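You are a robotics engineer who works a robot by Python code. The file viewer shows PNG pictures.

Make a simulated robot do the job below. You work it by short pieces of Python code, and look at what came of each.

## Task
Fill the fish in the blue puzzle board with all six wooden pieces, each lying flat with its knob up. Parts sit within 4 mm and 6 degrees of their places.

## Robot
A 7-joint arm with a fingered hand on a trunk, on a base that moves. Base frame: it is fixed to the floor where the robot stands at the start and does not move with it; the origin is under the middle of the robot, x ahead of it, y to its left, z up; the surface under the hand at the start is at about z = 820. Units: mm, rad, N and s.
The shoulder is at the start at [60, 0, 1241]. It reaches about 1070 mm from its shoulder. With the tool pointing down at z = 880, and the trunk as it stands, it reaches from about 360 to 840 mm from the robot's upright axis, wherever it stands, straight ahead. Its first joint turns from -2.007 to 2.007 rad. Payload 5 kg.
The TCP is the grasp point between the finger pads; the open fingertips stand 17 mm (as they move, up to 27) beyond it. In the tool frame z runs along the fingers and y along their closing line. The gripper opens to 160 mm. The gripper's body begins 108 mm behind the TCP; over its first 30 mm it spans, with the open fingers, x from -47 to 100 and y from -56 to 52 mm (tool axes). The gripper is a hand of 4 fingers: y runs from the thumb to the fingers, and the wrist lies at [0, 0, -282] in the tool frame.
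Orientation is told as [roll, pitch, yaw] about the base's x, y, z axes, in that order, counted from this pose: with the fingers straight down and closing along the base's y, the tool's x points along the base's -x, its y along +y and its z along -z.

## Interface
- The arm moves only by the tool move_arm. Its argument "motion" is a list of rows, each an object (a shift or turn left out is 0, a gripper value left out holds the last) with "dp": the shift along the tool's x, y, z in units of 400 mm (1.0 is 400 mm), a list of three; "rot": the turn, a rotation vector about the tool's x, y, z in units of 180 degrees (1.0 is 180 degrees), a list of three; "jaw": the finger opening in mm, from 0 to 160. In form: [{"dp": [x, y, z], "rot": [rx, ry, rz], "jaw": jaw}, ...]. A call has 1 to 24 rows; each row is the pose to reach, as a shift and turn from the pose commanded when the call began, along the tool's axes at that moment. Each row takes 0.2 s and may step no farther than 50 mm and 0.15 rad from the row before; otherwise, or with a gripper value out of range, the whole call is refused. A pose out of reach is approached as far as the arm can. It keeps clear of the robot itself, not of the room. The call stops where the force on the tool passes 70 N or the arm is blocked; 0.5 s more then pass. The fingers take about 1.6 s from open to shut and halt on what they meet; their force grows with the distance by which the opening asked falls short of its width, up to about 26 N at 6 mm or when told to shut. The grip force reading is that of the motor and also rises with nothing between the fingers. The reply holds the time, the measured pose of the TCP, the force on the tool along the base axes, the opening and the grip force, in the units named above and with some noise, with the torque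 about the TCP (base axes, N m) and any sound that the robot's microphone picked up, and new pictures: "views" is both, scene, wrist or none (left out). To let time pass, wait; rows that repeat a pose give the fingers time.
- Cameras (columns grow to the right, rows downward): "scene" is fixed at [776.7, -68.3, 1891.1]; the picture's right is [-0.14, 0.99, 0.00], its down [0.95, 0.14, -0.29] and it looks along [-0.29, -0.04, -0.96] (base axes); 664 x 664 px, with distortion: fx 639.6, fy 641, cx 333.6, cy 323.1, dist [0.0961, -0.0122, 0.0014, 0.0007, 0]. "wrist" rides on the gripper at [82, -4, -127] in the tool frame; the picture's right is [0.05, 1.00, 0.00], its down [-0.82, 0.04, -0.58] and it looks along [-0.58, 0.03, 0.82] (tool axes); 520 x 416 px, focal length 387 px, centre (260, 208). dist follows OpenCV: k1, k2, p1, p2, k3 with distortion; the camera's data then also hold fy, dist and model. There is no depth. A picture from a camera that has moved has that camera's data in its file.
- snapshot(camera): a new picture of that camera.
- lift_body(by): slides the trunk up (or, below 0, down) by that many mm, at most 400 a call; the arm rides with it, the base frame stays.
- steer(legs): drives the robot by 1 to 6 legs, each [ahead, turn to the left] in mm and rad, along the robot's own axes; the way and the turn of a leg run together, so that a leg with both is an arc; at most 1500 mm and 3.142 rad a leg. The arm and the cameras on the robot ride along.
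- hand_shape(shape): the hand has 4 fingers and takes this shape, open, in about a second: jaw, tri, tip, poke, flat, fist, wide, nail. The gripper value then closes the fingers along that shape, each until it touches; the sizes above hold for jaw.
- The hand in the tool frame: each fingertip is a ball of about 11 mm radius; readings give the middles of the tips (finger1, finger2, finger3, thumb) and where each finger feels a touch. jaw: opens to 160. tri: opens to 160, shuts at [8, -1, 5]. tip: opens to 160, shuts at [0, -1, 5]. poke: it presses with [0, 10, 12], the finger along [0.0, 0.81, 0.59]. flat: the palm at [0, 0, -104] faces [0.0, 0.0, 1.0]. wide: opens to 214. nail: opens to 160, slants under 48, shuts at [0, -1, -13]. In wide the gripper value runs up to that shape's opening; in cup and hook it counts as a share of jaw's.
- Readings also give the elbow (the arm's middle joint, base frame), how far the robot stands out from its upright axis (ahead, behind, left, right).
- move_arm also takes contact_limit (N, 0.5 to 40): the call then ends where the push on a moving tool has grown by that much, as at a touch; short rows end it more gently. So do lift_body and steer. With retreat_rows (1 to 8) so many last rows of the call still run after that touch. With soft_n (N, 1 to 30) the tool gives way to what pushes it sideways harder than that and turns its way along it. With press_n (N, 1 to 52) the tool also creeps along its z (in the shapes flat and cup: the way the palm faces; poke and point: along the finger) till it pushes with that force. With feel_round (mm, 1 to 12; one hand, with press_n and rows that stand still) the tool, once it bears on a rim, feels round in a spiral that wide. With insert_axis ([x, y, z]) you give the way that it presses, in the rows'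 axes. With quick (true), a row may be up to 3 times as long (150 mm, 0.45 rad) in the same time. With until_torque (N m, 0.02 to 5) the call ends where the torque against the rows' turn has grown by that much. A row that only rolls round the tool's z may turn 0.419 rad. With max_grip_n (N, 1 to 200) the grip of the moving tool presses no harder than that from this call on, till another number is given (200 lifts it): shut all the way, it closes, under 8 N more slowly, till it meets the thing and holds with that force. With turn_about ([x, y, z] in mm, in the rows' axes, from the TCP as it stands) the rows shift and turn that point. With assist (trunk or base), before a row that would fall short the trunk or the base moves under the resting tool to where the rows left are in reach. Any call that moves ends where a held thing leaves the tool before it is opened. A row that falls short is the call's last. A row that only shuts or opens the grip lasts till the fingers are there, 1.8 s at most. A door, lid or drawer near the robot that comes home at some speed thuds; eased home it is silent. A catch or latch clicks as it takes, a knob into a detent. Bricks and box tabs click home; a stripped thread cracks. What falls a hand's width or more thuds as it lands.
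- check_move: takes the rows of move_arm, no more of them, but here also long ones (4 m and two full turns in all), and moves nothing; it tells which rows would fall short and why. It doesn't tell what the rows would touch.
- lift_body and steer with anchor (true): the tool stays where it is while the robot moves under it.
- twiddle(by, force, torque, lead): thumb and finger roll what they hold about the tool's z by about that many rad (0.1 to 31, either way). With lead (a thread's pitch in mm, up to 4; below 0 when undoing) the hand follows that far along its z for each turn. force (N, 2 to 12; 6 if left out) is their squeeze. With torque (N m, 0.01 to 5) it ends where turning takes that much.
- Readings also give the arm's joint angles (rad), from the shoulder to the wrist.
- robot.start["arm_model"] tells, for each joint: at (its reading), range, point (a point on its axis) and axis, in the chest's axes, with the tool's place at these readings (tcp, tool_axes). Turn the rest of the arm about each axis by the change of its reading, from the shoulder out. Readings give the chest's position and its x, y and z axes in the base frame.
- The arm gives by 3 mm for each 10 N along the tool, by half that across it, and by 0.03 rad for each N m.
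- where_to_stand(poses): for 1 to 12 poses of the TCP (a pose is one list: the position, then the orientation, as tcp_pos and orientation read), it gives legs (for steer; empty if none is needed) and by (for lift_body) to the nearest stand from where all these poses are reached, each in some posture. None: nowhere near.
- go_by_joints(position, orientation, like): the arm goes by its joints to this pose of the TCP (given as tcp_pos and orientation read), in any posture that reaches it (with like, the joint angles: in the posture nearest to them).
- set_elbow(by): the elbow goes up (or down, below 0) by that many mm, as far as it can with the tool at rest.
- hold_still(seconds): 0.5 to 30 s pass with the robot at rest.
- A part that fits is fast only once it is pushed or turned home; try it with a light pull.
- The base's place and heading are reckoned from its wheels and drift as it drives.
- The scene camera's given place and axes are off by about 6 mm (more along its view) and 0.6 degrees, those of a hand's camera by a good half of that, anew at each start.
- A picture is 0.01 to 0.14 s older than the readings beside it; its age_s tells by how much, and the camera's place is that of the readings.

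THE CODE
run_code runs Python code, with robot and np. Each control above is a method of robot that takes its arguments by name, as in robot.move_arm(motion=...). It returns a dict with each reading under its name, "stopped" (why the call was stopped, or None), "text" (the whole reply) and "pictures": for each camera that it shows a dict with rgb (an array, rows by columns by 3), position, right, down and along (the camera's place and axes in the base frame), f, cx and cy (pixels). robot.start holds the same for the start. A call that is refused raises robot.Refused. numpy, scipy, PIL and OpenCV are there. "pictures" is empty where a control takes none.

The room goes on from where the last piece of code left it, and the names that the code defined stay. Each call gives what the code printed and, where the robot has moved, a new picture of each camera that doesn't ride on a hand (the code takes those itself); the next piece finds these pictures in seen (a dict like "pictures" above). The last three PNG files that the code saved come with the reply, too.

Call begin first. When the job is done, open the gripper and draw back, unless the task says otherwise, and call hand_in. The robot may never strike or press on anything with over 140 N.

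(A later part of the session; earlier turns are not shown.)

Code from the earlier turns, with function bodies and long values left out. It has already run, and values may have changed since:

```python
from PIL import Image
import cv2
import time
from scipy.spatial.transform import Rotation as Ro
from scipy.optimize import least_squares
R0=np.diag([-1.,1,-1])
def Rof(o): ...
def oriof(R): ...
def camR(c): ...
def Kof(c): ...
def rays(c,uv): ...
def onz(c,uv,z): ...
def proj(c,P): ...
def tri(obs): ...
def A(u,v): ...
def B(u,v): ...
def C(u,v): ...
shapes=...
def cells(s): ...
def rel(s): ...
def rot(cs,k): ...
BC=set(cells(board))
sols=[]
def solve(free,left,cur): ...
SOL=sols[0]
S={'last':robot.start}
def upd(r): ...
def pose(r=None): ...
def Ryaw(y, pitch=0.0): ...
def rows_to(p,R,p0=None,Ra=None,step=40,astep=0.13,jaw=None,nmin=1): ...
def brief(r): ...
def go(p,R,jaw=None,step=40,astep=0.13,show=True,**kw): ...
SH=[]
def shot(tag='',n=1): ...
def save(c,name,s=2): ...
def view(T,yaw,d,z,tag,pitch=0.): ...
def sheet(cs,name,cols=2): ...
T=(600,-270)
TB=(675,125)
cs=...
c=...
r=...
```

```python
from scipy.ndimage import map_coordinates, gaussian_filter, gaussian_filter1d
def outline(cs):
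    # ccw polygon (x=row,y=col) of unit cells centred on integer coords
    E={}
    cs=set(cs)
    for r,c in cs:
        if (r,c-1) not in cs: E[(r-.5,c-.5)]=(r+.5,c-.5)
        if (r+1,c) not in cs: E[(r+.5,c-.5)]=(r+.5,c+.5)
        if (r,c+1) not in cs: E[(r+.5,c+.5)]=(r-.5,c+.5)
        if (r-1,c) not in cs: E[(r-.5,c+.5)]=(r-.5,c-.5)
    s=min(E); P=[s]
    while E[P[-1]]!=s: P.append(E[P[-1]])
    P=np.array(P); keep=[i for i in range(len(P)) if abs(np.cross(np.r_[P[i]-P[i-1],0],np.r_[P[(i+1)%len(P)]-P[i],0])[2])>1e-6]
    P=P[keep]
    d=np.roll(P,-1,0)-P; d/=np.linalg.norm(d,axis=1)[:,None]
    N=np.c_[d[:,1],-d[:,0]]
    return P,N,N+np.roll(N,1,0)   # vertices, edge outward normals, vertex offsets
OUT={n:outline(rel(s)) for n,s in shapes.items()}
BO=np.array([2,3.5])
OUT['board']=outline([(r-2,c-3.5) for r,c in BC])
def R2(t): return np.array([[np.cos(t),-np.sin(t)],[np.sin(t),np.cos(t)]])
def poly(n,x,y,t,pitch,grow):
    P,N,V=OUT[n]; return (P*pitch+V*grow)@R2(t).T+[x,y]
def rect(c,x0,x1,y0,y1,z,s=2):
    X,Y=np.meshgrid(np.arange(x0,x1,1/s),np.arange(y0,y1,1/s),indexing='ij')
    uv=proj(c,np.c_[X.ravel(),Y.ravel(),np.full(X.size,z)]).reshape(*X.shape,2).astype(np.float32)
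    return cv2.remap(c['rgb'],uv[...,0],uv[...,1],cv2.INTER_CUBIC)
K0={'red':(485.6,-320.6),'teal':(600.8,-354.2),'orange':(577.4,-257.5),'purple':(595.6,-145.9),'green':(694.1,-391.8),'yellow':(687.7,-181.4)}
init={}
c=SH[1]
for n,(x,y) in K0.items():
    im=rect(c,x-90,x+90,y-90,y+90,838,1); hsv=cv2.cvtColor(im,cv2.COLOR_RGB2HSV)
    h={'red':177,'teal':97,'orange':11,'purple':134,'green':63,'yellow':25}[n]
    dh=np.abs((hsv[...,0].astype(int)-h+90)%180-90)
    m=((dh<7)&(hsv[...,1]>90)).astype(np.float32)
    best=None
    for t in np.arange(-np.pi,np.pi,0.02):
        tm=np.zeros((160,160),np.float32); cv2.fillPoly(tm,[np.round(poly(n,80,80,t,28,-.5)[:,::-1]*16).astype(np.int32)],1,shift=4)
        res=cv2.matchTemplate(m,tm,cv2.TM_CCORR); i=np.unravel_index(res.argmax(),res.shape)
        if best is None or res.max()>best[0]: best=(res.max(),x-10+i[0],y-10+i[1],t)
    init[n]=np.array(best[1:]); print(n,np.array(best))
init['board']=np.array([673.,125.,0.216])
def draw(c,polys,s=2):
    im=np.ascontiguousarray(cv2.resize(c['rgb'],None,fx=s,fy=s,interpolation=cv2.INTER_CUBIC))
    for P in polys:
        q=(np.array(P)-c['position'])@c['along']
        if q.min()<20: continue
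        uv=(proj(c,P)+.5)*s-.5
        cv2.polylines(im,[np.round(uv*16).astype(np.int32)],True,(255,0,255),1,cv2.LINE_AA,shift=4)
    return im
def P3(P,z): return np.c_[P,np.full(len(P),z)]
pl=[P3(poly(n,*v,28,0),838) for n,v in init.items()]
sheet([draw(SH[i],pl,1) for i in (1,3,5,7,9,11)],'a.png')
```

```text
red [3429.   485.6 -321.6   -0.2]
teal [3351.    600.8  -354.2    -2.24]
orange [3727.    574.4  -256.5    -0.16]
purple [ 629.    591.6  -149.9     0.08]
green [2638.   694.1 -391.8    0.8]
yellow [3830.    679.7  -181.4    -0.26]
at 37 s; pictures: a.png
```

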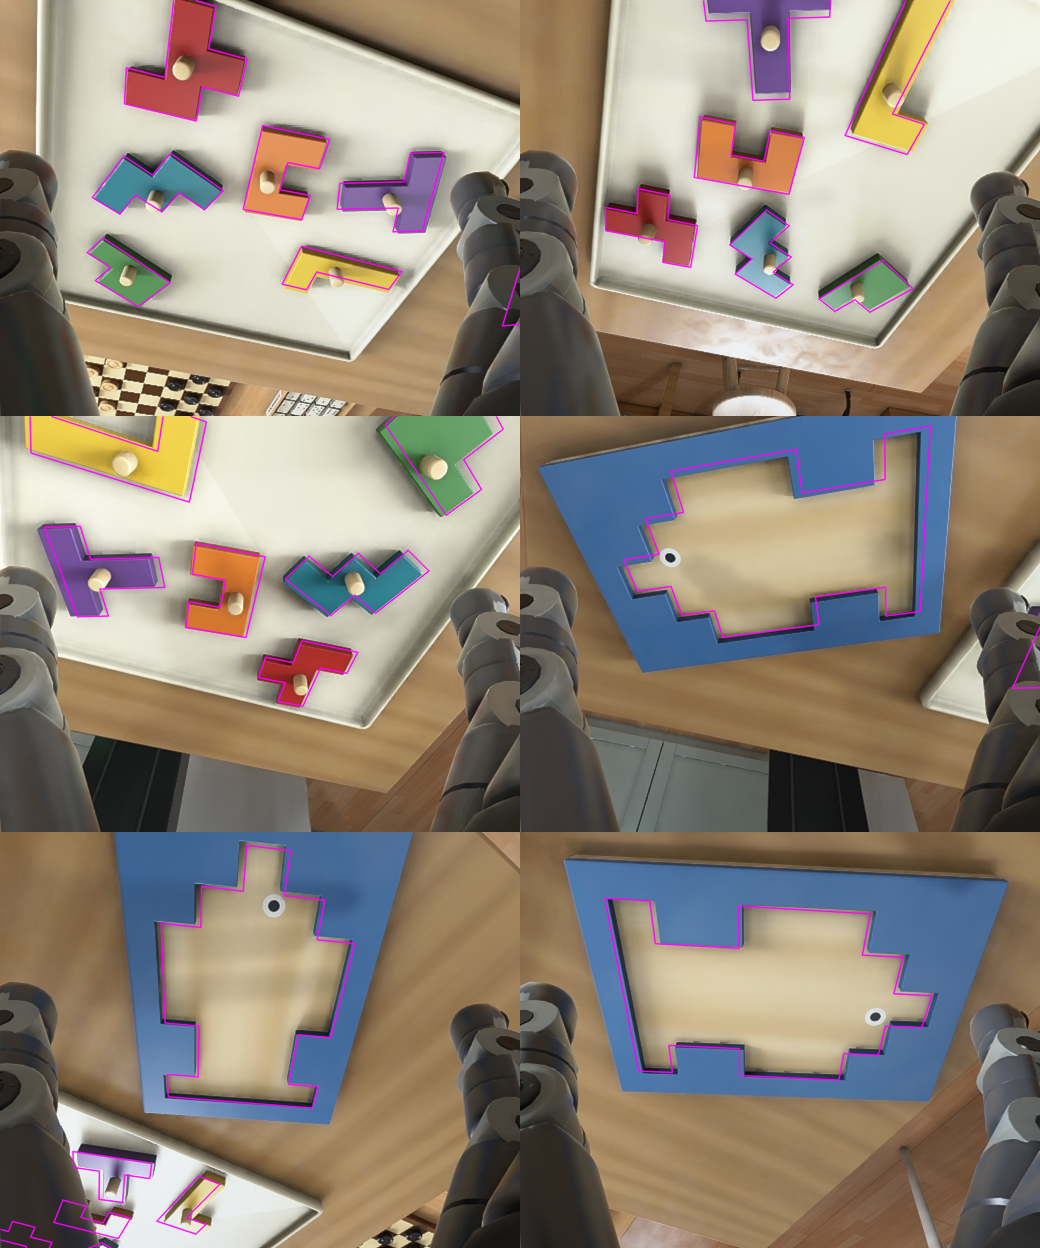

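```python
NAMES=list(shapes)
def camfix(c,m,v=None):
    # m: mount correction (rotvec in cam frame [mrad], shift in cam frame [mm], focal scale [permille]); v: per view (rotvec mrad, shift mm in base axes, about the tcp)
    Rc=camR(c); U,_,Vt=np.linalg.svd(Rc); Rc=U@Vt
    p=np.array(c['position'])+Rc.T@m[3:6]
    Rc=Ro.from_rotvec(m[:3]/1000).as_matrix().T@Rc
    if v is not None:
        Q=Ro.from_rotvec(v[:3]/1000).as_matrix(); Rc=Rc@Q.T; p=c['tcp']+Q@(p-c['tcp'])+v[3:6]
    d=dict(c); d.update(position=p,right=Rc[0],down=Rc[1],along=Rc[2],f=c['f']*(1+m[6]/1000),cx=c['cx']-.5,cy=c['cy']-.5)
    return d
def samples(n,per=5,mar=3.):
    P,N,V=OUT[n]; o=[]
    for i in range(len(P)):
        j=(i+1)%len(P); L=np.linalg.norm(P[j]-P[i]); k=int(round(L*per))
        for s in np.linspace(mar/(L*28),1-mar/(L*28),k):
            o.append(np.r_[P[i]*(1-s)+P[j]*s,V[i]*(1-s)+V[j]*s,N[i]])
    return np.array(o)
SMP={n:samples(n) for n in OUT}
def pts(sm,lev,Rw,pw,pitch,grow,th):
    loc=np.c_[sm[:,:2]*pitch+sm[:,2:4]*grow,-lev*th]
    return loc@Rw.T+pw
def Rz(t): return Ro.from_euler('z',t).as_matrix()
def lin(c):
    if '_l' not in c: c['_l']=gaussian_filter(c['rgb'].astype(float),(.5,.5,0))
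    return c['_l']
def find_edges(c,img,n,Rw,pw,pitch,grow,th,rad,mask=None,knob=True,both=True,gmin=6):
    sm=SMP[n]; sg=-1 if n=='board' else 1
    z=np.zeros(len(sm)); Pt=pts(sm,z,Rw,pw,pitch,grow,th); Pb=pts(sm,z+1,Rw,pw,pitch,grow,th)
    if ((Pt-c['position'])@c['along']).min()<20: return None
    Nw=np.c_[sm[:,4:6],z]@Rw.T*sg; Tw=np.cross(Rw[:,2],Nw)
    ut=proj(c,Pt); ub=proj(c,Pb); tt=proj(c,Pt+Tw)-ut; tt/=np.linalg.norm(tt,axis=1)[:,None]
    nn=np.c_[tt[:,1],-tt[:,0]]; nn*=np.sign(np.sum(nn*(proj(c,Pt+Nw)-ut),1))[:,None]
    wd=np.sum((ub-ut)*nn,1)
    out=[]
    Km=np.zeros(img.shape[:2],np.uint8)
    if knob and n!='board':
        a=np.linspace(0,2*np.pi,16); ring=np.c_[9*np.cos(a),9*np.sin(a),0*a]
        kp=proj(c,np.r_[ring,ring+[0,0,24]]@Rw.T+pw); cv2.fillConvexPoly(Km,cv2.convexHull(np.round(kp).astype(np.int32)),1)
    if mask is not None: Km|=mask
    top=proj(c,P3(poly(n,0,0,0,pitch,grow),0)@Rw.T+pw).astype(np.float32)
    for i in range(len(sm)):
        cand=[]
        if wd[i]<0.3: cand=[(0,ut[i],rad)]
        elif not both: cand=[(0,ut[i],rad)] if (n=='board' and wd[i]<1.5) else [(1,ub[i],rad)]
        elif wd[i]>3: cand=[(0,ut[i],min(rad,wd[i]/2)),(1,ub[i],min(rad,wd[i]/2))]
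        for lev,u,rr in cand:
            if not(6<u[0]<img.shape[1]-7 and 6<u[1]<img.shape[0]-7): continue
            if Km[int(u[1]+.5),int(u[0]+.5)]: continue
            if lev==1 and sg*cv2.pointPolygonTest(top,(float(u[0]),float(u[1])),True)>-2: continue
            s=np.arange(-rr-1,rr+1.01,.25)
            xy=u[None,None]+s[:,None,None]*nn[i]+np.array([-1.5,-.5,.5,1.5])[None,:,None]*tt[i]
            pr=np.stack([map_coordinates(img[...,k],[xy[...,1],xy[...,0]],order=1,mode='nearest').mean(1) for k in range(3)],1)
            g=np.linalg.norm(gaussian_filter1d(pr,1.6,axis=0,order=1,mode='nearest'),axis=1)*4
            k=4+np.argmax(g[4:-4])
            if g[k]<gmin or g[k]<g[k-1] or g[k]<g[k+1]: continue
            off=s[k]+.25*.5*(g[k-1]-g[k+1])/(g[k-1]-2*g[k]+g[k+1]-1e-9)
            out.append(np.r_[sm[i],lev,u+off*nn[i],nn[i],g[k],wd[i]])
    return np.array(out) if out else None
def eres(c,E,Rw,pw,pitch,grow,th):
    return np.sum((proj(c,pts(E,E[:,6],Rw,pw,pitch,grow,th))-E[:,7:9])*E[:,9:11],1)
FM=np.zeros((416,520),np.uint8)
cv2.fillPoly(FM,[np.array([[0,143],[45,145],[66,175],[66,290],[110,416],[0,416]]),np.array([[520,165],[465,165],[444,195],[455,310],[425,416],[520,416]])],1)
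VI=list(range(1,13))
G={'m':np.zeros(7),'pc':np.array([838,28,-.5,10.]),'bd':np.array([838,28,0.5,8.]),'obj':{n:init[n].copy() for n in init},'v':{i:np.zeros(6) for i in VI}}
ON=list(init)
def pack(G): return np.r_[G['m'],G['pc'],G['bd'],np.concatenate([G['obj'][n] for n in ON]),np.concatenate([G['v'][i] for i in VI])]
def unpack(x): return {'m':x[:7],'pc':x[7:11],'bd':x[11:15],'obj':{n:x[15+3*k:18+3*k] for k,n in enumerate(ON)},'v':{i:x[36+6*k:42+6*k] for k,i in enumerate(VI)}}
def objp(G,n):
    q=G['bd'] if n=='board' else G['pc']; o=G['obj'][n]
    return Rz(o[2]),np.array([o[0],o[1],q[0]]),q[1],q[2],q[3]
def ba(G,rad,both,fs):
    EE=[]
    for i in VI:
        c=camfix(SH[i],G['m'],G['v'][i])
        for n in (NAMES if SH[i]['tag']=='tray' else ['board']):
            E=find_edges(c,lin(SH[i]),n,*objp(G,n),rad,mask=FM,both=both)
            if E is not None: EE.append((i,n,E))
    def f(x,raw=False):
        g=unpack(x); cs={i:camfix(SH[i],g['m'],g['v'][i]) for i in VI}; ob={n:objp(g,n) for n in ON}
        r=np.concatenate([eres(cs[i],E,*ob[n]) for i,n,E in EE])
        if raw: return r
        r=np.sign(r)*np.sqrt(np.log1p((r/fs)**2))*0.7
        return np.r_[r,g['m']/[8,8,8,4,4,4,5],np.concatenate([g['v'][i]/[1,1,1,.3,.3,.3] for i in VI])]
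    s=least_squares(f,pack(G),x_scale='jac',max_nfev=15)
    r=f(s.x,True); print(len(r),'med',np.median(abs(r)),'rms',np.sqrt(np.mean(r**2)))
    return unpack(s.x),EE
t0=time.time()
for rad,both,fs in [(8,False,3),(4,False,1),(2.5,True,.5),(1.5,True,.3),(1.5,True,.3)]:
    G,EE=ba(G,rad,both,fs); print(G['m'],G['pc'],G['bd'])
print(G['obj']); print(np.array(list(G['v'].values()))); print(time.time()-t0)
def allp(G): 
    o=[]
    for n in ON:
        Rw,pw,pi,gr,th=objp(G,n); o.append(P3(poly(n,0,0,0,pi,gr),0)@Rw.T+pw)
    return o
Image.fromarray(draw(camfix(SH[1],G['m'],G['v'][1]),allp(G),3)).save('a.png')
Image.fromarray(draw(camfix(SH[11],G['m'],G['v'][11]),allp(G),3)).save('b.png')
```

```text
2407 med 0.668887334802029 rms 1.8768172484685124
[ 1.71  3.15  3.48 -0.33 -1.38 -1.47 -0.56] [837.86  28.03  -1.08  10.97] [837.67  28.26   0.15   2.89]
2276 med 0.2112947614912873 rms 1.241820724975083
[ 2.86  2.6   1.43  0.15 -3.17 -2.76 -1.52] [832.93  28.42  -0.77  10.98] [833.53  28.63   0.34  -0.92]
2855 med 0.1671796004607651 rms 0.47669674357759534
[ 2.62  2.38  0.79  0.22 -3.12 -2.52 -1.96] [833.28  28.39  -0.82  11.21] [    834.81      28.56       0.46 -350359.78]
3071 med 0.14276978575816748 rms 0.37488498648355206
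[ 2.36  2.59  0.28  0.07 -1.55 -2.61 -2.24] [836.55  28.19  -0.83  11.18] [8.38e+02 2.83e+01 6.08e-01 3.07e+09]
3069 med 0.14162674462955804 rms 0.35551491041445893
[ 2.27  2.6   0.25  0.07 -1.6  -2.68 -2.07] [836.52  28.2   -0.83  11.18] [ 8.38e+02  2.83e+01  6.13e-01 -1.90e+11]
{'red': array([ 483.31, -321.57,   -0.2 ]), 'teal': array([ 600.29, -353.82,   -2.24]), 'orange': array([ 575.73, -255.31,   -0.15]), 'purple': array([ 593.21, -142.68,    0.08]), 'green': array([ 694.51, -390.88,    0.82]), 'yellow': array([ 686.12, -177.68,   -0.26]), 'board': array([670.06, 128.9 ,   0.23])}
[[ 0.79 -0.26 -0.94 -0.25 -0.13 -0.11]
 [ 0.2  -0.67 -1.5   0.73  0.06  0.35]
 [-1.76  0.69  0.61 -0.37  0.52  0.61]
 [-0.7  -0.52  0.75 -0.39 -0.42 -0.61]
 [-0.26 -1.05  1.37  0.55 -0.16  0.16]
 [-0.7   0.17 -0.05 -0.27  0.13 -0.4 ]
 [ 0.66  0.06 -0.16  0.04  0.1   0.33]
 [ 0.58 -0.08 -0.66  0.19  0.07 -0.04]
 [ 1.64  0.39  0.09  0.03  0.15 -0.71]
 [-1.13  0.2   0.48 -0.53 -0.49  0.25]
 [-0.12 -0.8  -0.55  0.63  0.01  0.09]
 [-0.13 -0.15  0.57 -0.35  0.16  0.07]]
71.75716423988342
at 37 s; pictures: a.png, b.png
```

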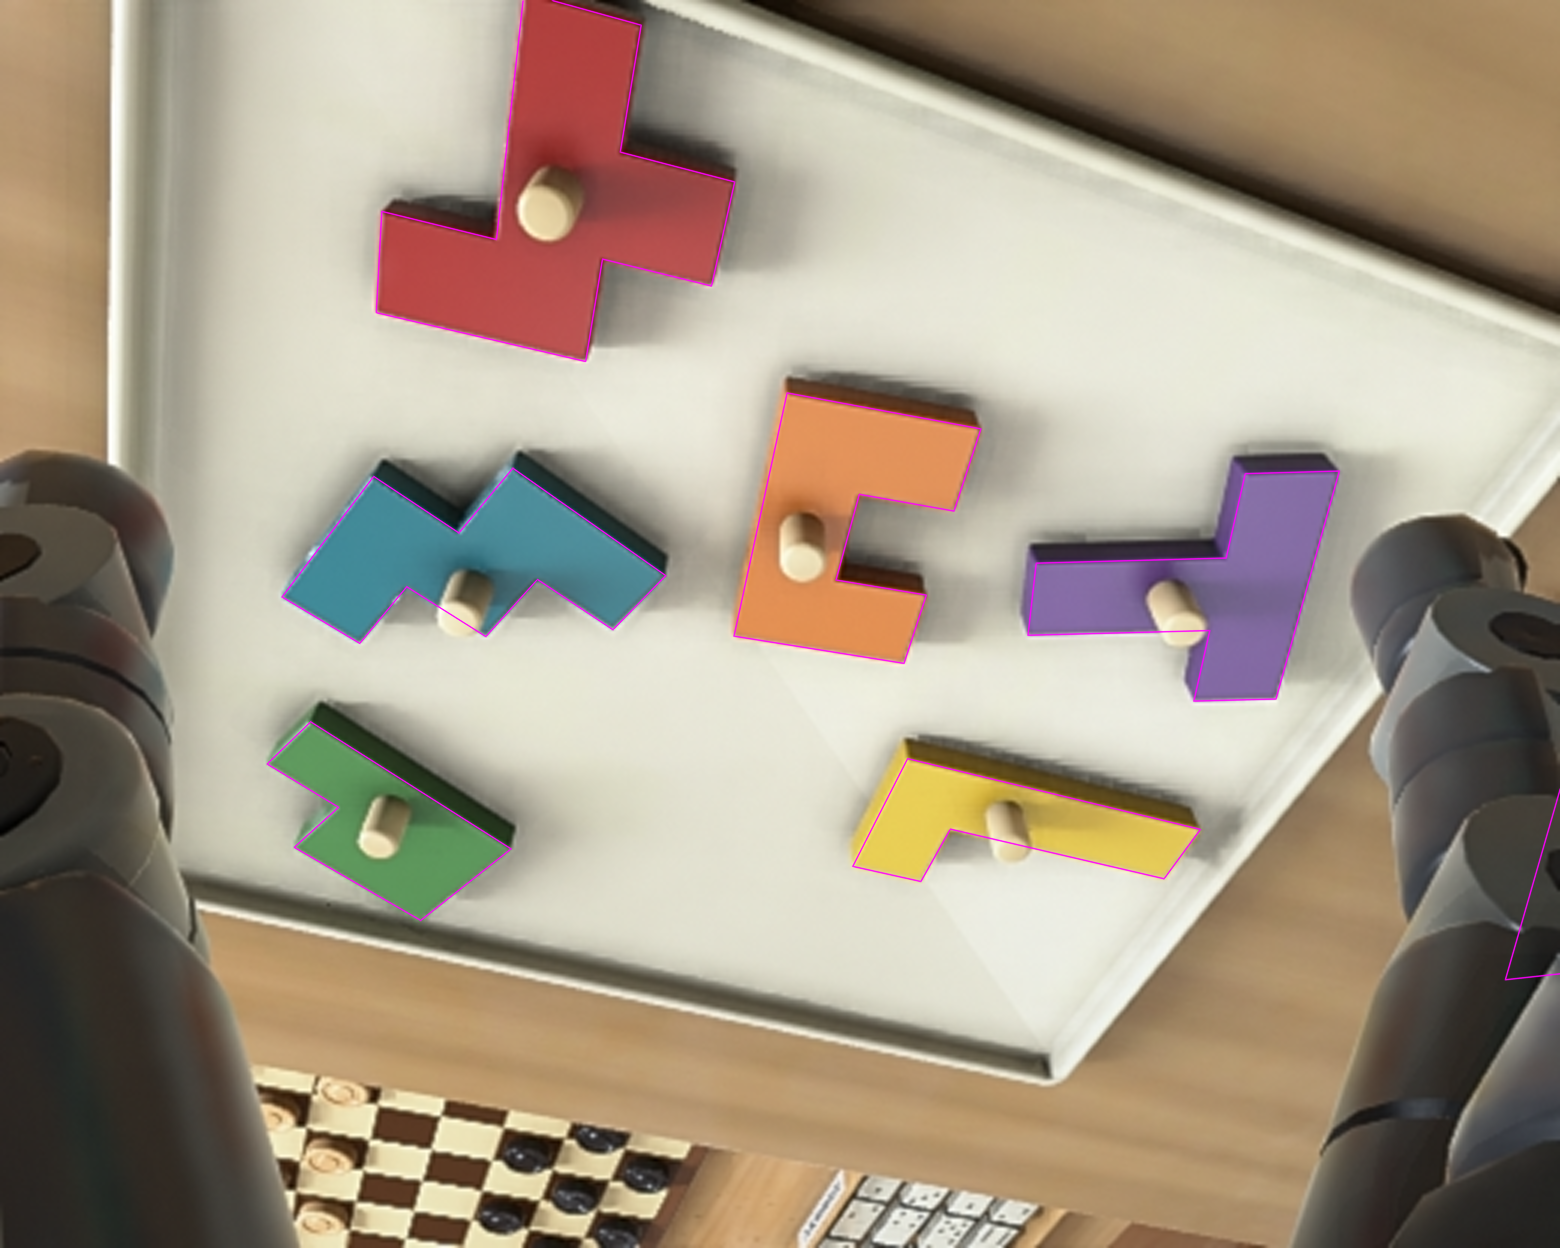

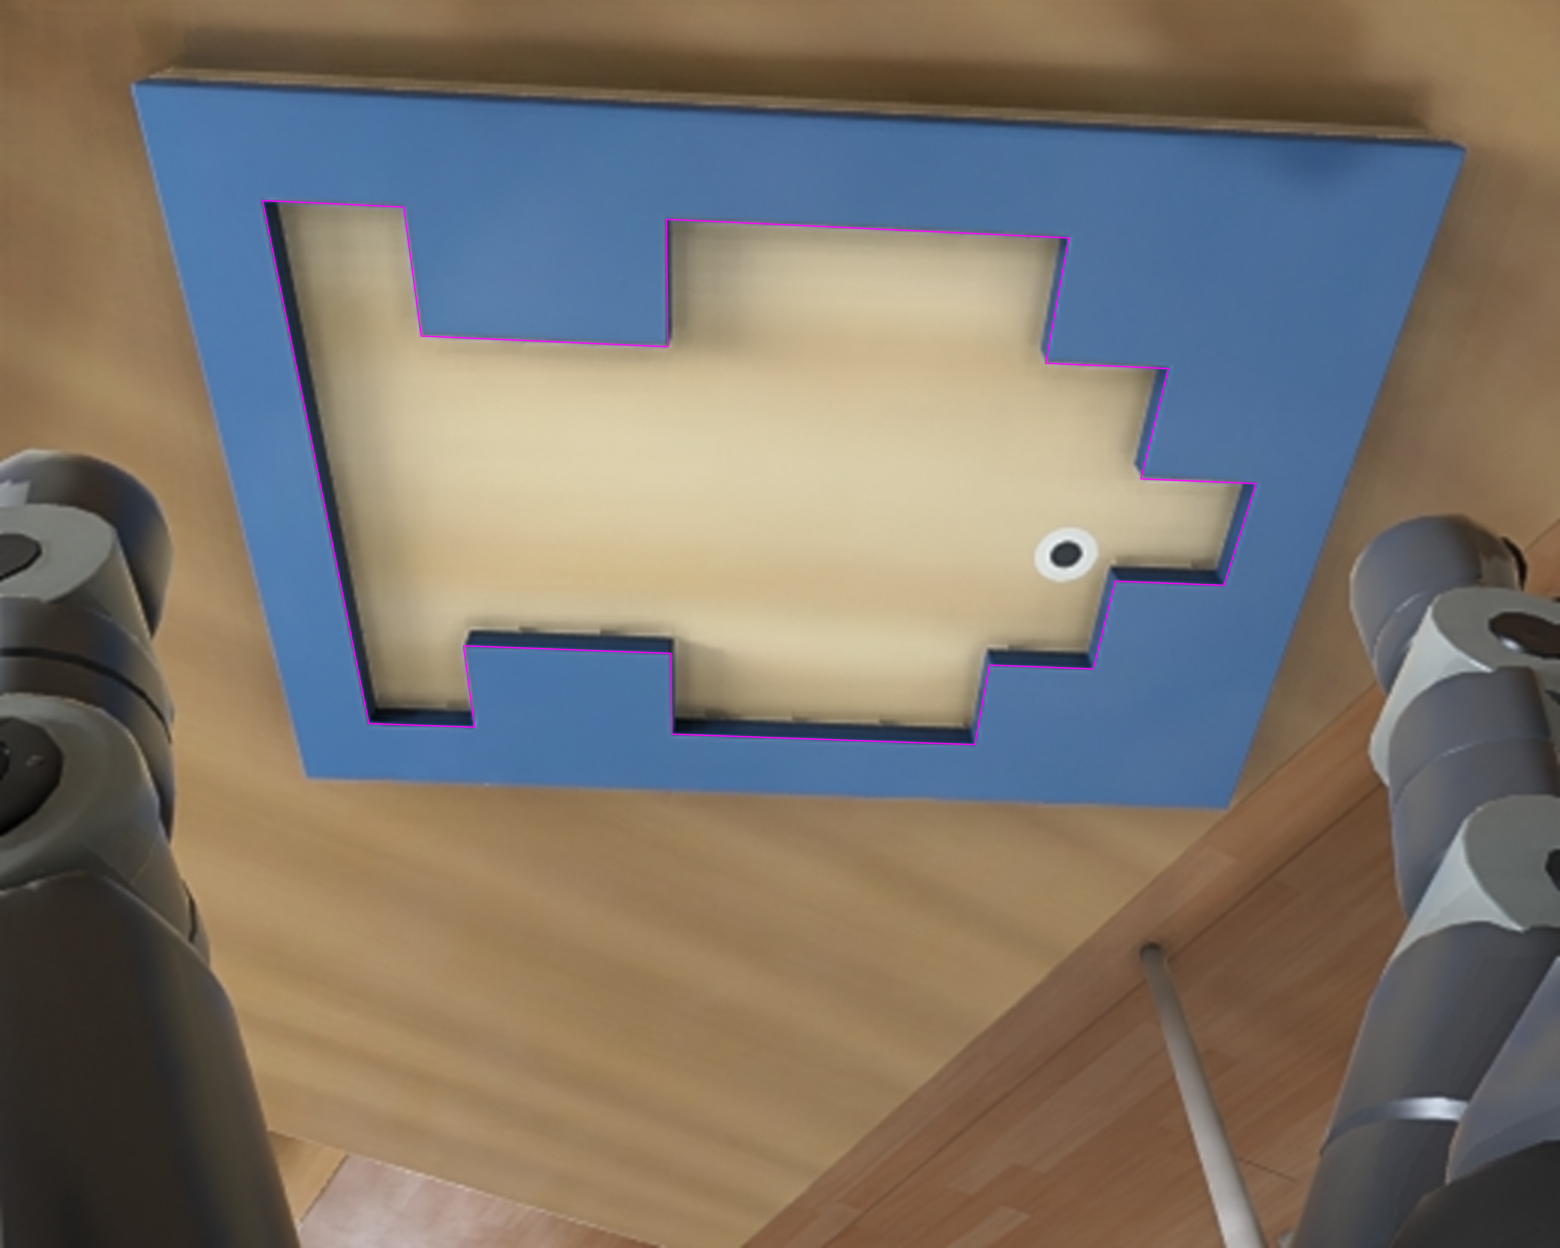

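```python
G['bd']=np.array([838.,28.2,.6,8.])
def objp(G,n):
    q=G['bd'] if n=='board' else G['pc']; o=G['obj'][n]
    return Rz(o[2]),np.array([o[0],o[1],q[0]]),G['pc'][1],q[2],q[3]
for rad,both,fs in [(2,True,.4),(1.5,True,.3)]:
    G,EE=ba(G,rad,both,fs); print(G['m'],G['pc'],G['bd'])
for n in ON: print(n,np.round(G['obj'][n],4).tolist())
print(np.array(list(G['v'].values())))
def cyl(p,r,h,Rw=np.eye(3)):
    a=np.linspace(0,2*np.pi,24,endpoint=False); ring=np.c_[r*np.cos(a),r*np.sin(a),0*a]
    return [ring@Rw.T+p,(ring+[0,0,h])@Rw.T+p]
def crop(c,P,polys,half=22,s=6):
    u=np.round(proj(c,[P])[0]).astype(int)
    im=draw(c,polys,s); im=cv2.copyMakeBorder(im,600,600,600,600,cv2.BORDER_CONSTANT)
    u=np.clip(u,[0,0],[520,416])
    return im[600+(u[1]-half)*s:600+(u[1]+half)*s,600+(u[0]-half)*s:600+(u[0]+half)*s]
ims=[]
for i in (1,2,3,5,6):
    c=camfix(SH[i],G['m'],G['v'][i])
    for n in NAMES:
        p=objp(G,n)[1]; ims.append(crop(c,p+[0,0,10],cyl(p,6,20),s=5))
sheet(ims,'a.png',6)
```

```text
3331 med 0.14892161401287635 rms 0.3273881436203293
[ 2.36  1.97  1.17  0.16 -0.3  -1.32 -1.8 ] [838.98  27.93  -0.83  11.03] [     841.15 26467911.04        0.6         7.09]
3332 med 0.13958280868177408 rms 0.3136807184363981
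[ 2.38  1.83  1.17  0.21  0.03 -1.4  -2.16] [839.6   27.9   -0.83  11.06] [ 8.42e+02 -9.90e+09  5.95e-01  7.08e+00]
red [484.3735, -320.8427, -0.197]
teal [600.0517, -352.8781, -2.2407]
orange [575.8609, -255.4293, -0.1463]
purple [593.2862, -144.0488, 0.0818]
green [693.1612, -389.6485, 0.8235]
yellow [685.1382, -178.7463, -0.2567]
board [670.0055, 128.935, 0.2271]
[[ 0.94 -0.27 -0.89 -0.28 -0.09 -0.12]
 [ 0.23 -0.6  -1.52  0.62  0.13  0.35]
 [-1.81  0.74  0.56 -0.45  0.55  0.59]
 [-0.64 -0.5   0.69 -0.41 -0.38 -0.61]
 [-0.24 -1.2   1.29  0.71 -0.13  0.18]
 [-0.92  0.14  0.03 -0.19 -0.07 -0.39]
 [ 0.56 -0.17  0.17  0.07  0.11  0.21]
 [ 0.59 -0.06 -0.81  0.09 -0.03 -0.13]
 [ 1.68  0.46  0.09 -0.01  0.04 -0.7 ]
 [-1.05  0.17  0.34 -0.41 -0.55  0.25]
 [ 0.15 -1.16 -0.59  0.62  0.    0.27]
 [-0.19 -0.61  0.62 -0.36  0.43  0.1 ]]
at 37 s; pictures: a.png
```

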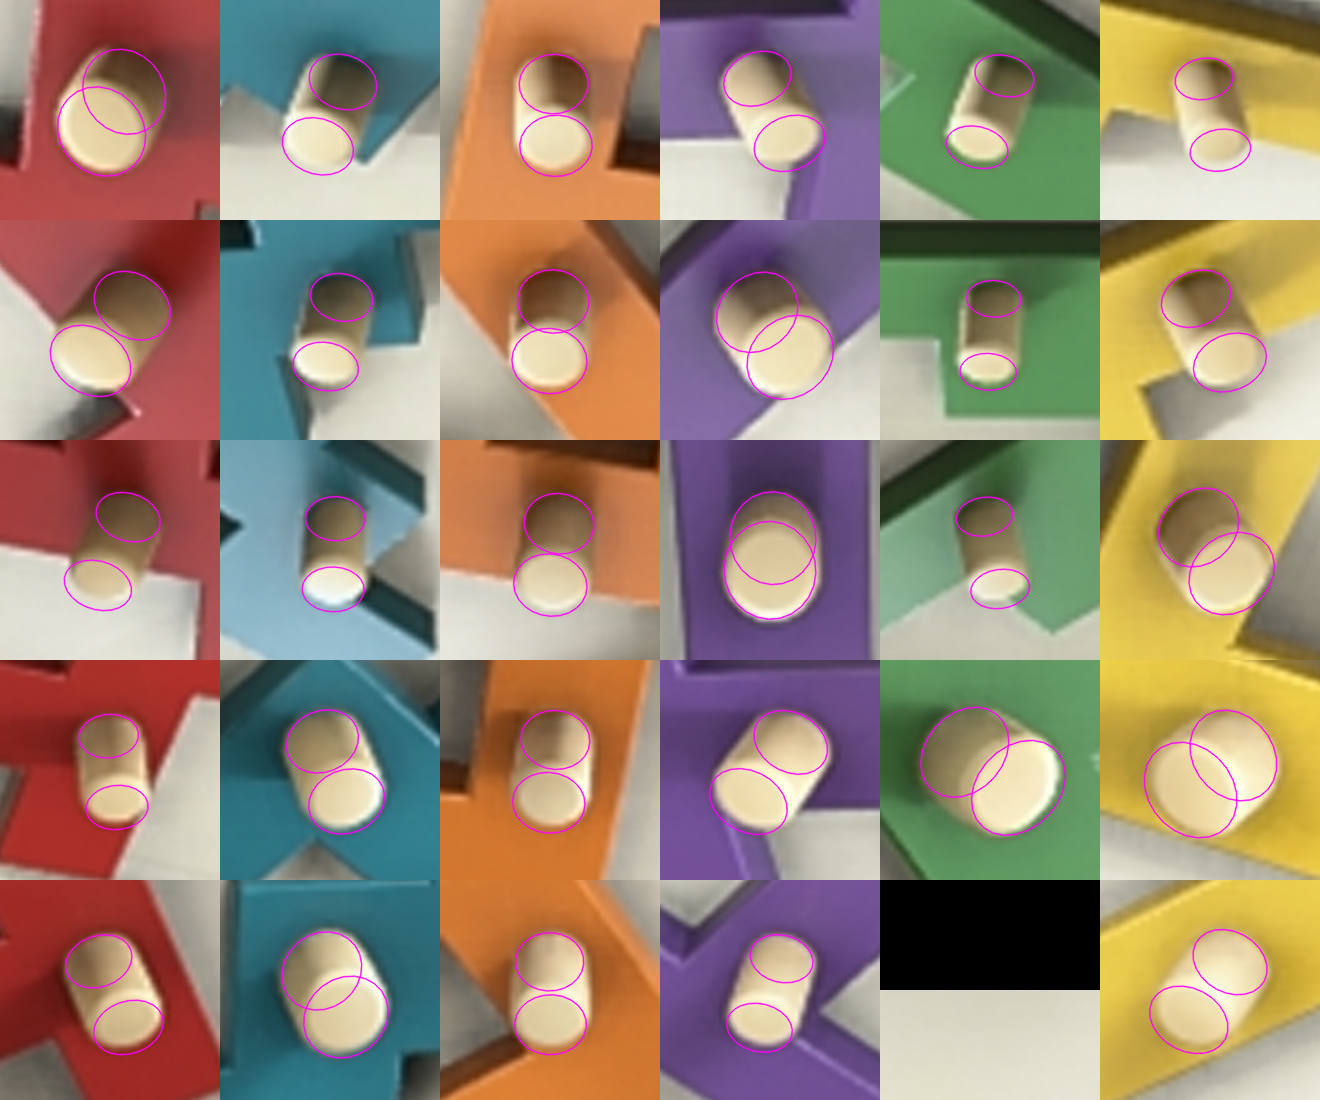

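```python
PITCH=28.
def target(n,b=None):
    b=G['obj']['board'] if b is None else b
    k,o,_=SOL[n]; return np.r_[b[:2]+R2(b[2])@((np.array(o)-BO)*PITCH),b[2]+k*np.pi/2]
def wrap(a): return (a+np.pi)%(2*np.pi)-np.pi
def clear(p,yaw,others):
    R=Ryaw(yaw); o=[]
    if not len(others): return 999,999
    def seg(a,b):
        a=p[:2]+(R@np.r_[a,0])[:2]; b=p[:2]+(R@np.r_[b,0])[:2]
        return min(np.linalg.norm(a+(b-a)*np.clip((q-a)@(b-a)/((b-a)@(b-a)),0,1)-q) for q in others)
    return round(min(seg([30,100],[30,125]),seg([-30,100],[-30,125]))),round(seg([0,-35],[0,35]))
ORDER=['purple','teal','red','green','orange','yellow']
for j,n in enumerate(ORDER):
    com=np.mean(rel(shapes[n]),0); ph=np.arctan2(com[1],com[0]); o=G['obj'][n]; t=target(n)
    print(n,'target',t)
    for yp in o[2]+ph-np.pi/2+np.pi*np.arange(-2,3):
        for d in wrap(t[2]-o[2])+2*np.pi*np.arange(-1,2):
            if -4.6<yp<0.4 and -4.0<yp+d<1.15:
                print('   pick %.3f place %.3f'%(yp,yp+d),'clear pick',clear(o,yp,[G['obj'][m][:2] for m in ORDER[j+1:]]),'place',clear(t,yp+d,[target(m)[:2] for m in ORDER[:j]]))
S['yaw']=1.0
def curyaw():
    y=oriof(pose()[1])[2]; S['yaw']=S['yaw']+wrap(y-S['yaw']); return S['yaw']
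def goy(p,yaw,jaw=None,step=35,astep=0.12,show=True,**kw):
    p=np.array(p,float)
    y0=curyaw(); p0,_=pose(); k=int(np.ceil(abs(yaw-y0)/2.4)) or 1
    for i in range(1,k+1):
        r=go(p0+(p-p0)*i/k,Ryaw(y0+(yaw-y0)*i/k),jaw=jaw,step=step,astep=astep,show=show and i==k,**kw); curyaw()
        if r['stopped']: brief(r); break
    return r
def err(p,R):
    p0,Ra=pose(); return np.array(p)-p0,Ro.from_matrix(R@Ra.T).as_rotvec()
def servo(p,R,tol=.3,atol=.003,n=6,show=True,gain=1.,**kw):
    for i in range(n+1):
        e,a=err(p,R)
        if show: print('   err',e,a*1000)
        if (np.abs(e).max()<tol and np.abs(a).max()<atol) or i==n: break
        p0,Ra=pose()
        r=go(p0+gain*e,Ro.from_rotvec(a*gain).as_matrix()@Ra,show=False,**kw)
        if r['stopped']: brief(r); break
        upd(robot.hold_still(seconds=.5))
    return e,a
o=G['obj']['purple']
goy([o[0],o[1],960],-3.06); upd(robot.hold_still(seconds=.5))
servo([o[0],o[1],960],Ryaw(-3.06))
c=shot('tray',3)
goy([o[0],o[1],910],-3.06); upd(robot.hold_still(seconds=.5))
servo([o[0],o[1],910],Ryaw(-3.06))
c2=shot('tray',3)
sheet([draw(camfix(x,G['m']),allp(G),2) for x in (c,c2)],'a.png',1)
```

```text
purple target [713.05  67.04   3.37]
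   pick -3.060 place 0.227 clear pick (4, 79) place (999, 999)
   pick 0.082 place -2.914 clear pick (154, 79) place (999, 999)
teal target [658.49  54.43   0.23]
   pick -4.597 place -2.129 clear pick (15, 71) place (61, 40)
   pick -1.455 place 1.013 clear pick (21, 71) place (140, 40)
red target [654.24 197.14   0.23]
   pick -1.768 place -1.344 clear pick (57, 92) place (131, 140)
green target [612.29 129.97   1.8 ]
   pick -1.854 place -0.880 clear pick (238, 150) place (25, 47)
orange target [694.13 148.88   0.23]
   pick -3.288 place -2.914 clear pick (203, 112) place (31, 35)
   pick -0.146 place 0.227 clear pick (67, 112) place (44, 35)
yellow target [673.16 115.29   4.94]
   pick -4.184 place 1.013 clear pick (999, 999) place (42, 31)
   pick -1.042 place -2.129 clear pick (999, 999) place (42, 31)
t 44.4 p [595.2, -142.7, 960.9] o [-0.001, -0.001, -3.058] F [0.3, -0.4, 0.4] gap 159.9 gf 0.1 stop None
   err [-1.71 -1.35 -1.  ] [ 2.16 -1.83 -2.  ]
   err [-0.71  1.55 -0.4 ] [ 2.16 -1.83 -2.  ]
   err [ 1.29 -1.25 -0.2 ] [ 2.16 -1.83 -2.  ]
   err [-0.81  2.85  0.1 ] [-0.32  3.99  2.  ]
   err [ 0.39 -2.05  0.9 ] [-0.32  3.99  2.  ]
   err [ 0.49 -0.15 -1.2 ] [ 3.41 -4.73 -7.01]
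   err [-0.81  0.35 -0.3 ] [-9.29  3.26  0.98]
t 53.0 p [591.5, -142.1, 909.6] o [0.004, -0.002, -3.059] F [0.9, -0.2, 0.4] gap 159.9 gf 0.1 stop None
   err [ 1.89 -2.15  0.2 ] [ 4.07 -0.67 -1.  ]
   err [-1.31  0.75 -0.7 ] [ 4.07 -0.67 -1.  ]
   err [ 0.19  0.85 -0.8 ] [-5.67 -4.45  9.01]
   err [ 0.09 -0.05  2.3 ] [ 3.82  2.33 -6.  ]
   err [-0.21  0.95 -1.7 ] [-5.14  1.59  2.99]
   err [ 0.19 -0.55  1.5 ] [3.83 2.31 3.  ]
   err [ 0.09  0.85 -0.5 ] [ 4.58 -6.64 -6.01]
at 60 s; pictures: scene, a.png
```

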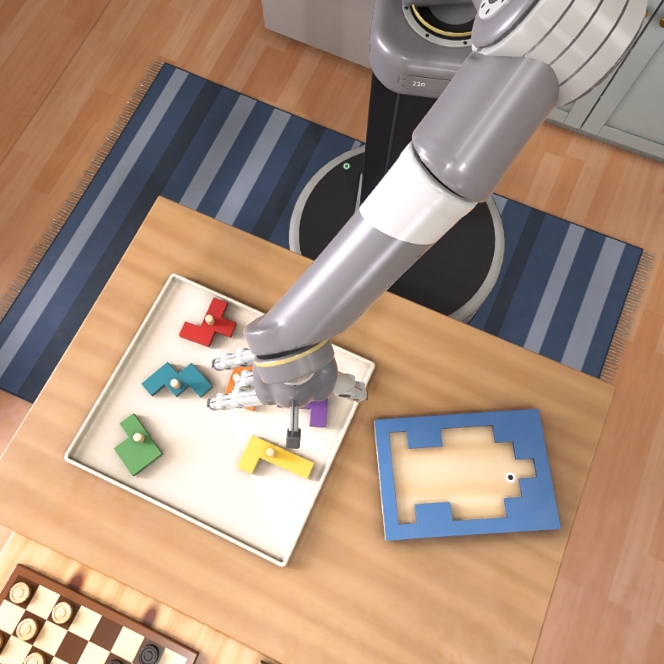

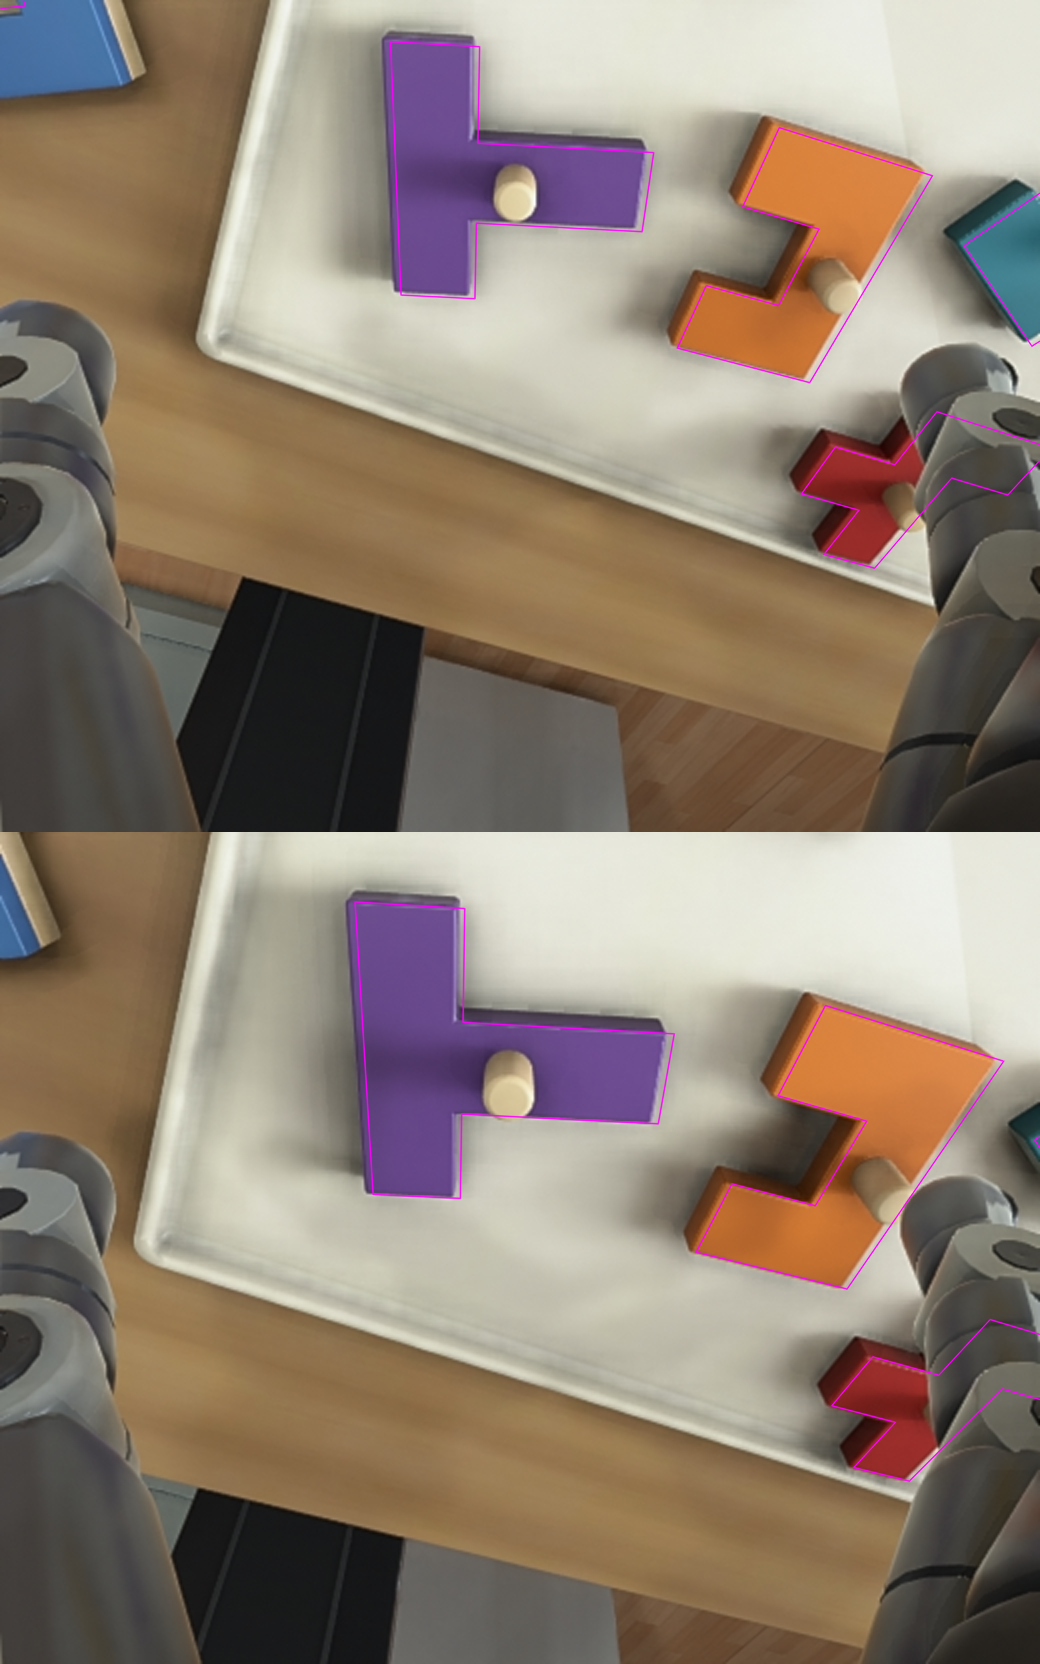

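```python
def vis_pose(c,objs,G,mask=FM,rads=((6,False,2),(2.5,True,.5),(1.5,True,.3)),v=None,prior=[3,3,3,3,3,3]):
    v=np.zeros(6) if v is None else v
    for rad,both,fs in rads:
        cc=camfix(c,G['m'],v); EE=[(n,find_edges(cc,lin(c),n,*objp(G,n),rad,mask=mask,both=both)) for n in objs]
        EE=[(objp(G,n),E) for n,E in EE if E is not None]
        def f(v):
            cc=camfix(c,G['m'],v); r=np.concatenate([eres(cc,E,*o) for o,E in EE])
            return np.r_[np.sign(r)*np.sqrt(np.log1p((r/fs)**2))*.7,v/prior]
        v=least_squares(f,v,max_nfev=20).x
    return v
def relmove(d,rv=(0,0,0),n=1,hold=0,jaw=None,**kw):
    Ra=pose()[1]; d=Ra.T@np.array(d,float); rv=Ra.T@np.array(rv,float)
    rows=[{'dp':list(map(float,d*min(i,n)/n/400)),'rot':list(map(float,rv*min(i,n)/n/np.pi))} for i in range(1,n+hold+1)]
    if jaw is not None:
        for x in rows: x['jaw']=float(jaw)
    return upd(robot.move_arm(motion=rows,**kw))
log=[]
p00=pose()[0]; cum=np.zeros(3)
for d in [(0,0,0)]*2+[(.5,0,0)]*5+[(-.5,0,0)]*5+[(0,.5,0)]*5+[(0,-.5,0)]*5:
    cum+=d
    r=relmove(d); pa=np.array(r['tcp_pos'])-p00; ta=r['t']
    c=shot('test'); log.append(c)
    print(cum,'|',ta,pa,'|',c['tcp']-p00,oriof(c['R'])*1000,np.round(np.array(c['q'])*1000).astype(int))
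for c in log: print(c['tcp']-p00,vis_pose(c,['purple','orange'],G,prior=[.5,.5,3,3,3,3]))
```

```text
[0. 0. 0.] | 60.6 [0. 0. 0.] | [0. 0. 0.] [    4.    -7. -3054.] [-222  899 -639 1765  524  866  442]
[0. 0. 0.] | 61.4 [0.  0.1 0. ] | [0.  0.1 0. ] [    4.    -7. -3054.] [-222  899 -639 1765  524  866  442]
[0.5 0.  0. ] | 62.4 [1.6 0.4 0.3] | [1.6 0.4 0.3] [    4.    -7. -3054.] [-222  902 -639 1761  522  867  443]
[1. 0. 0.] | 63.4 [ 1.8  0.5 -0.2] | [ 1.7  0.5 -0.2] [    4.    -7. -3054.] [-223  901 -639 1761  524  867  443]
[1.5 0.  0. ] | 64.3 [2.3 0.5 0. ] | [ 2.2  0.7 -0.6] [    4.    -7. -3054.] [-222  904 -637 1756  522  869  445]
[2. 0. 0.] | 65.3 [3.5 0.7 0. ] | [3.5 0.7 0.1] [    4.    -7. -3054.] [-223  906 -639 1754  522  871  447]
[2.5 0.  0. ] | 66.4 [3.9 1.  0.7] | [3.8 1.  0.6] [    2.    -8. -3054.] [-223  904 -639 1754  520  873  447]
[2. 0. 0.] | 67.2 [3.8 1.  0.6] | [3.8 1.  0.5] [    2.    -8. -3054.] [-223  904 -639 1754  520  873  447]
[1.5 0.  0. ] | 68.1 [ 3.3  0.9 -0.4] | [ 3.2  0.9 -0.4] [    5.    -7. -3054.] [-223  902 -639 1756  520  871  445]
[1. 0. 0.] | 69.3 [ 1.8  0.  -0.4] | [ 1.8 -0.1 -0.4] [    3.    -9. -3054.] [-222  901 -639 1761  522  867  443]
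[0.5 0.  0. ] | 70.2 [ 1.4  0.7 -0.2] | [ 1.4  0.7 -0.1] [    3.    -9. -3054.] [-222  901 -637 1763  524  866  442]
[0. 0. 0.] | 71.1 [0.2 0.8 0.6] | [0.2 0.8 0.5] [    5.    -6. -3053.] [-223  897 -639 1766  522  866  442]
[0.  0.5 0. ] | 71.9 [0.2 0.8 0.4] | [0.2 0.8 0.4] [    5.    -6. -3053.] [-223  897 -639 1766  522  866  442]
[0. 1. 0.] | 72.7 [0.2 0.8 0.4] | [0.2 0.8 0.4] [    5.    -6. -3053.] [-223  897 -639 1766  522  866  442]
[0.  1.5 0. ] | 73.6 [ 0.   1.1 -0.3] | [ 0.   1.  -0.3] [    5.    -6. -3053.] [-225  897 -639 1768  524  864  443]
[0. 2. 0.] | 74.6 [ 0.   2.5 -0.7] | [ 0.   2.5 -0.7] [    5.    -6. -3053.] [-227  897 -639 1770  524  864  445]
[0.  2.5 0. ] | 75.6 [1.1 3.2 0.6] | [0.9 3.2 0.6] [    5.    -6. -3053.] [-227  899 -639 1765  522  866  447]
[0. 2. 0.] | 76.4 [0.9 3.2 0.6] | [0.9 3.2 0.6] [    5.    -6. -3053.] [-227  899 -639 1765  522  866  447]
[0.  1.5 0. ] | 77.2 [0.9 3.2 0.6] | [0.9 3.2 0.6] [    5.    -6. -3053.] [-227  899 -639 1765  522  866  447]
[0. 1. 0.] | 78.1 [1.2 2.1 0.6] | [1.2 2.2 0.6] [    5.    -6. -3053.] [-225  899 -639 1763  522  866  445]
[0.  0.5 0. ] | 79.2 [ 1.2  1.1 -0.4] | [ 1.2  1.2 -0.4] [    5.    -6. -3053.] [-222  901 -639 1761  520  867  443]
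[0. 0. 0.] | 80.2 [ 0.1  0.2 -0.2] | [ 0.1  0.2 -0.2] [    5.    -6. -3053.] [-222  899 -637 1765  522  866  443]
[0. 0. 0.] [-0.04  0.01 -0.3  -0.13 -2.25 -0.38]
[0.  0.1 0. ] [-0.04  0.01 -0.25 -0.16 -2.32 -0.4 ]
[1.6 0.4 0.3] [ 0.   -0.05 -2.61 -0.43 -0.83 -0.25]
[ 1.7  0.5 -0.2] [-0.06 -0.01 -2.71 -0.82 -1.75 -0.29]
[ 2.2  0.7 -0.6] [-0.04 -0.03 -1.42  0.08 -1.73  0.22]
[3.5 0.7 0.1] [-0.02 -0.01 -1.41 -0.94 -0.65 -1.19]
[3.8 1.  0.6] [-0.03 -0.05 -0.24  0.24 -2.13 -0.18]
[3.8 1.  0.5] [-0.04 -0.04 -0.31  0.25 -2.04 -0.07]
[ 3.2  0.9 -0.4] [-0.07 -0.04 -1.62 -1.01 -2.2   0.74]
[ 1.8 -0.1 -0.4] [-0.04 -0.01  0.99 -1.15 -1.77 -0.32]
[ 1.4  0.7 -0.1] [-0.08 -0.04 -1.55 -0.48 -2.6  -0.66]
[0.2 0.8 0.5] [-0.08  0.01 -1.95  0.28 -1.64 -1.33]
[0.2 0.8 0.4] [-0.08  0.02 -1.91  0.31 -1.63 -1.36]
[0.2 0.8 0.4] [-0.07 -0.   -1.81  0.27 -1.64 -1.38]
[ 0.   1.  -0.3] [-0.04 -0.02 -1.39 -0.52 -1.05 -0.34]
[ 0.   2.5 -0.7] [-0.03  0.03  0.11 -1.35 -1.43  0.63]
[0.9 3.2 0.6] [-0.08  0.   -2.39 -0.66 -1.63 -1.07]
[0.9 3.2 0.6] [-0.08 -0.01 -2.4  -0.68 -1.66 -1.  ]
[0.9 3.2 0.6] [-0.09 -0.01 -2.4  -0.69 -1.67 -1.02]
[1.2 2.2 0.6] [-0.04 -0.   -1.5  -0.62 -1.65  0.11]
[ 1.2  1.2 -0.4] [-0.06 -0.02 -1.57 -0.5  -3.29  0.56]
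[ 0.1  0.2 -0.2] [ 0.01 -0.05 -0.42 -0.36 -0.8  -0.17]
at 81 s; pictures: scene
```

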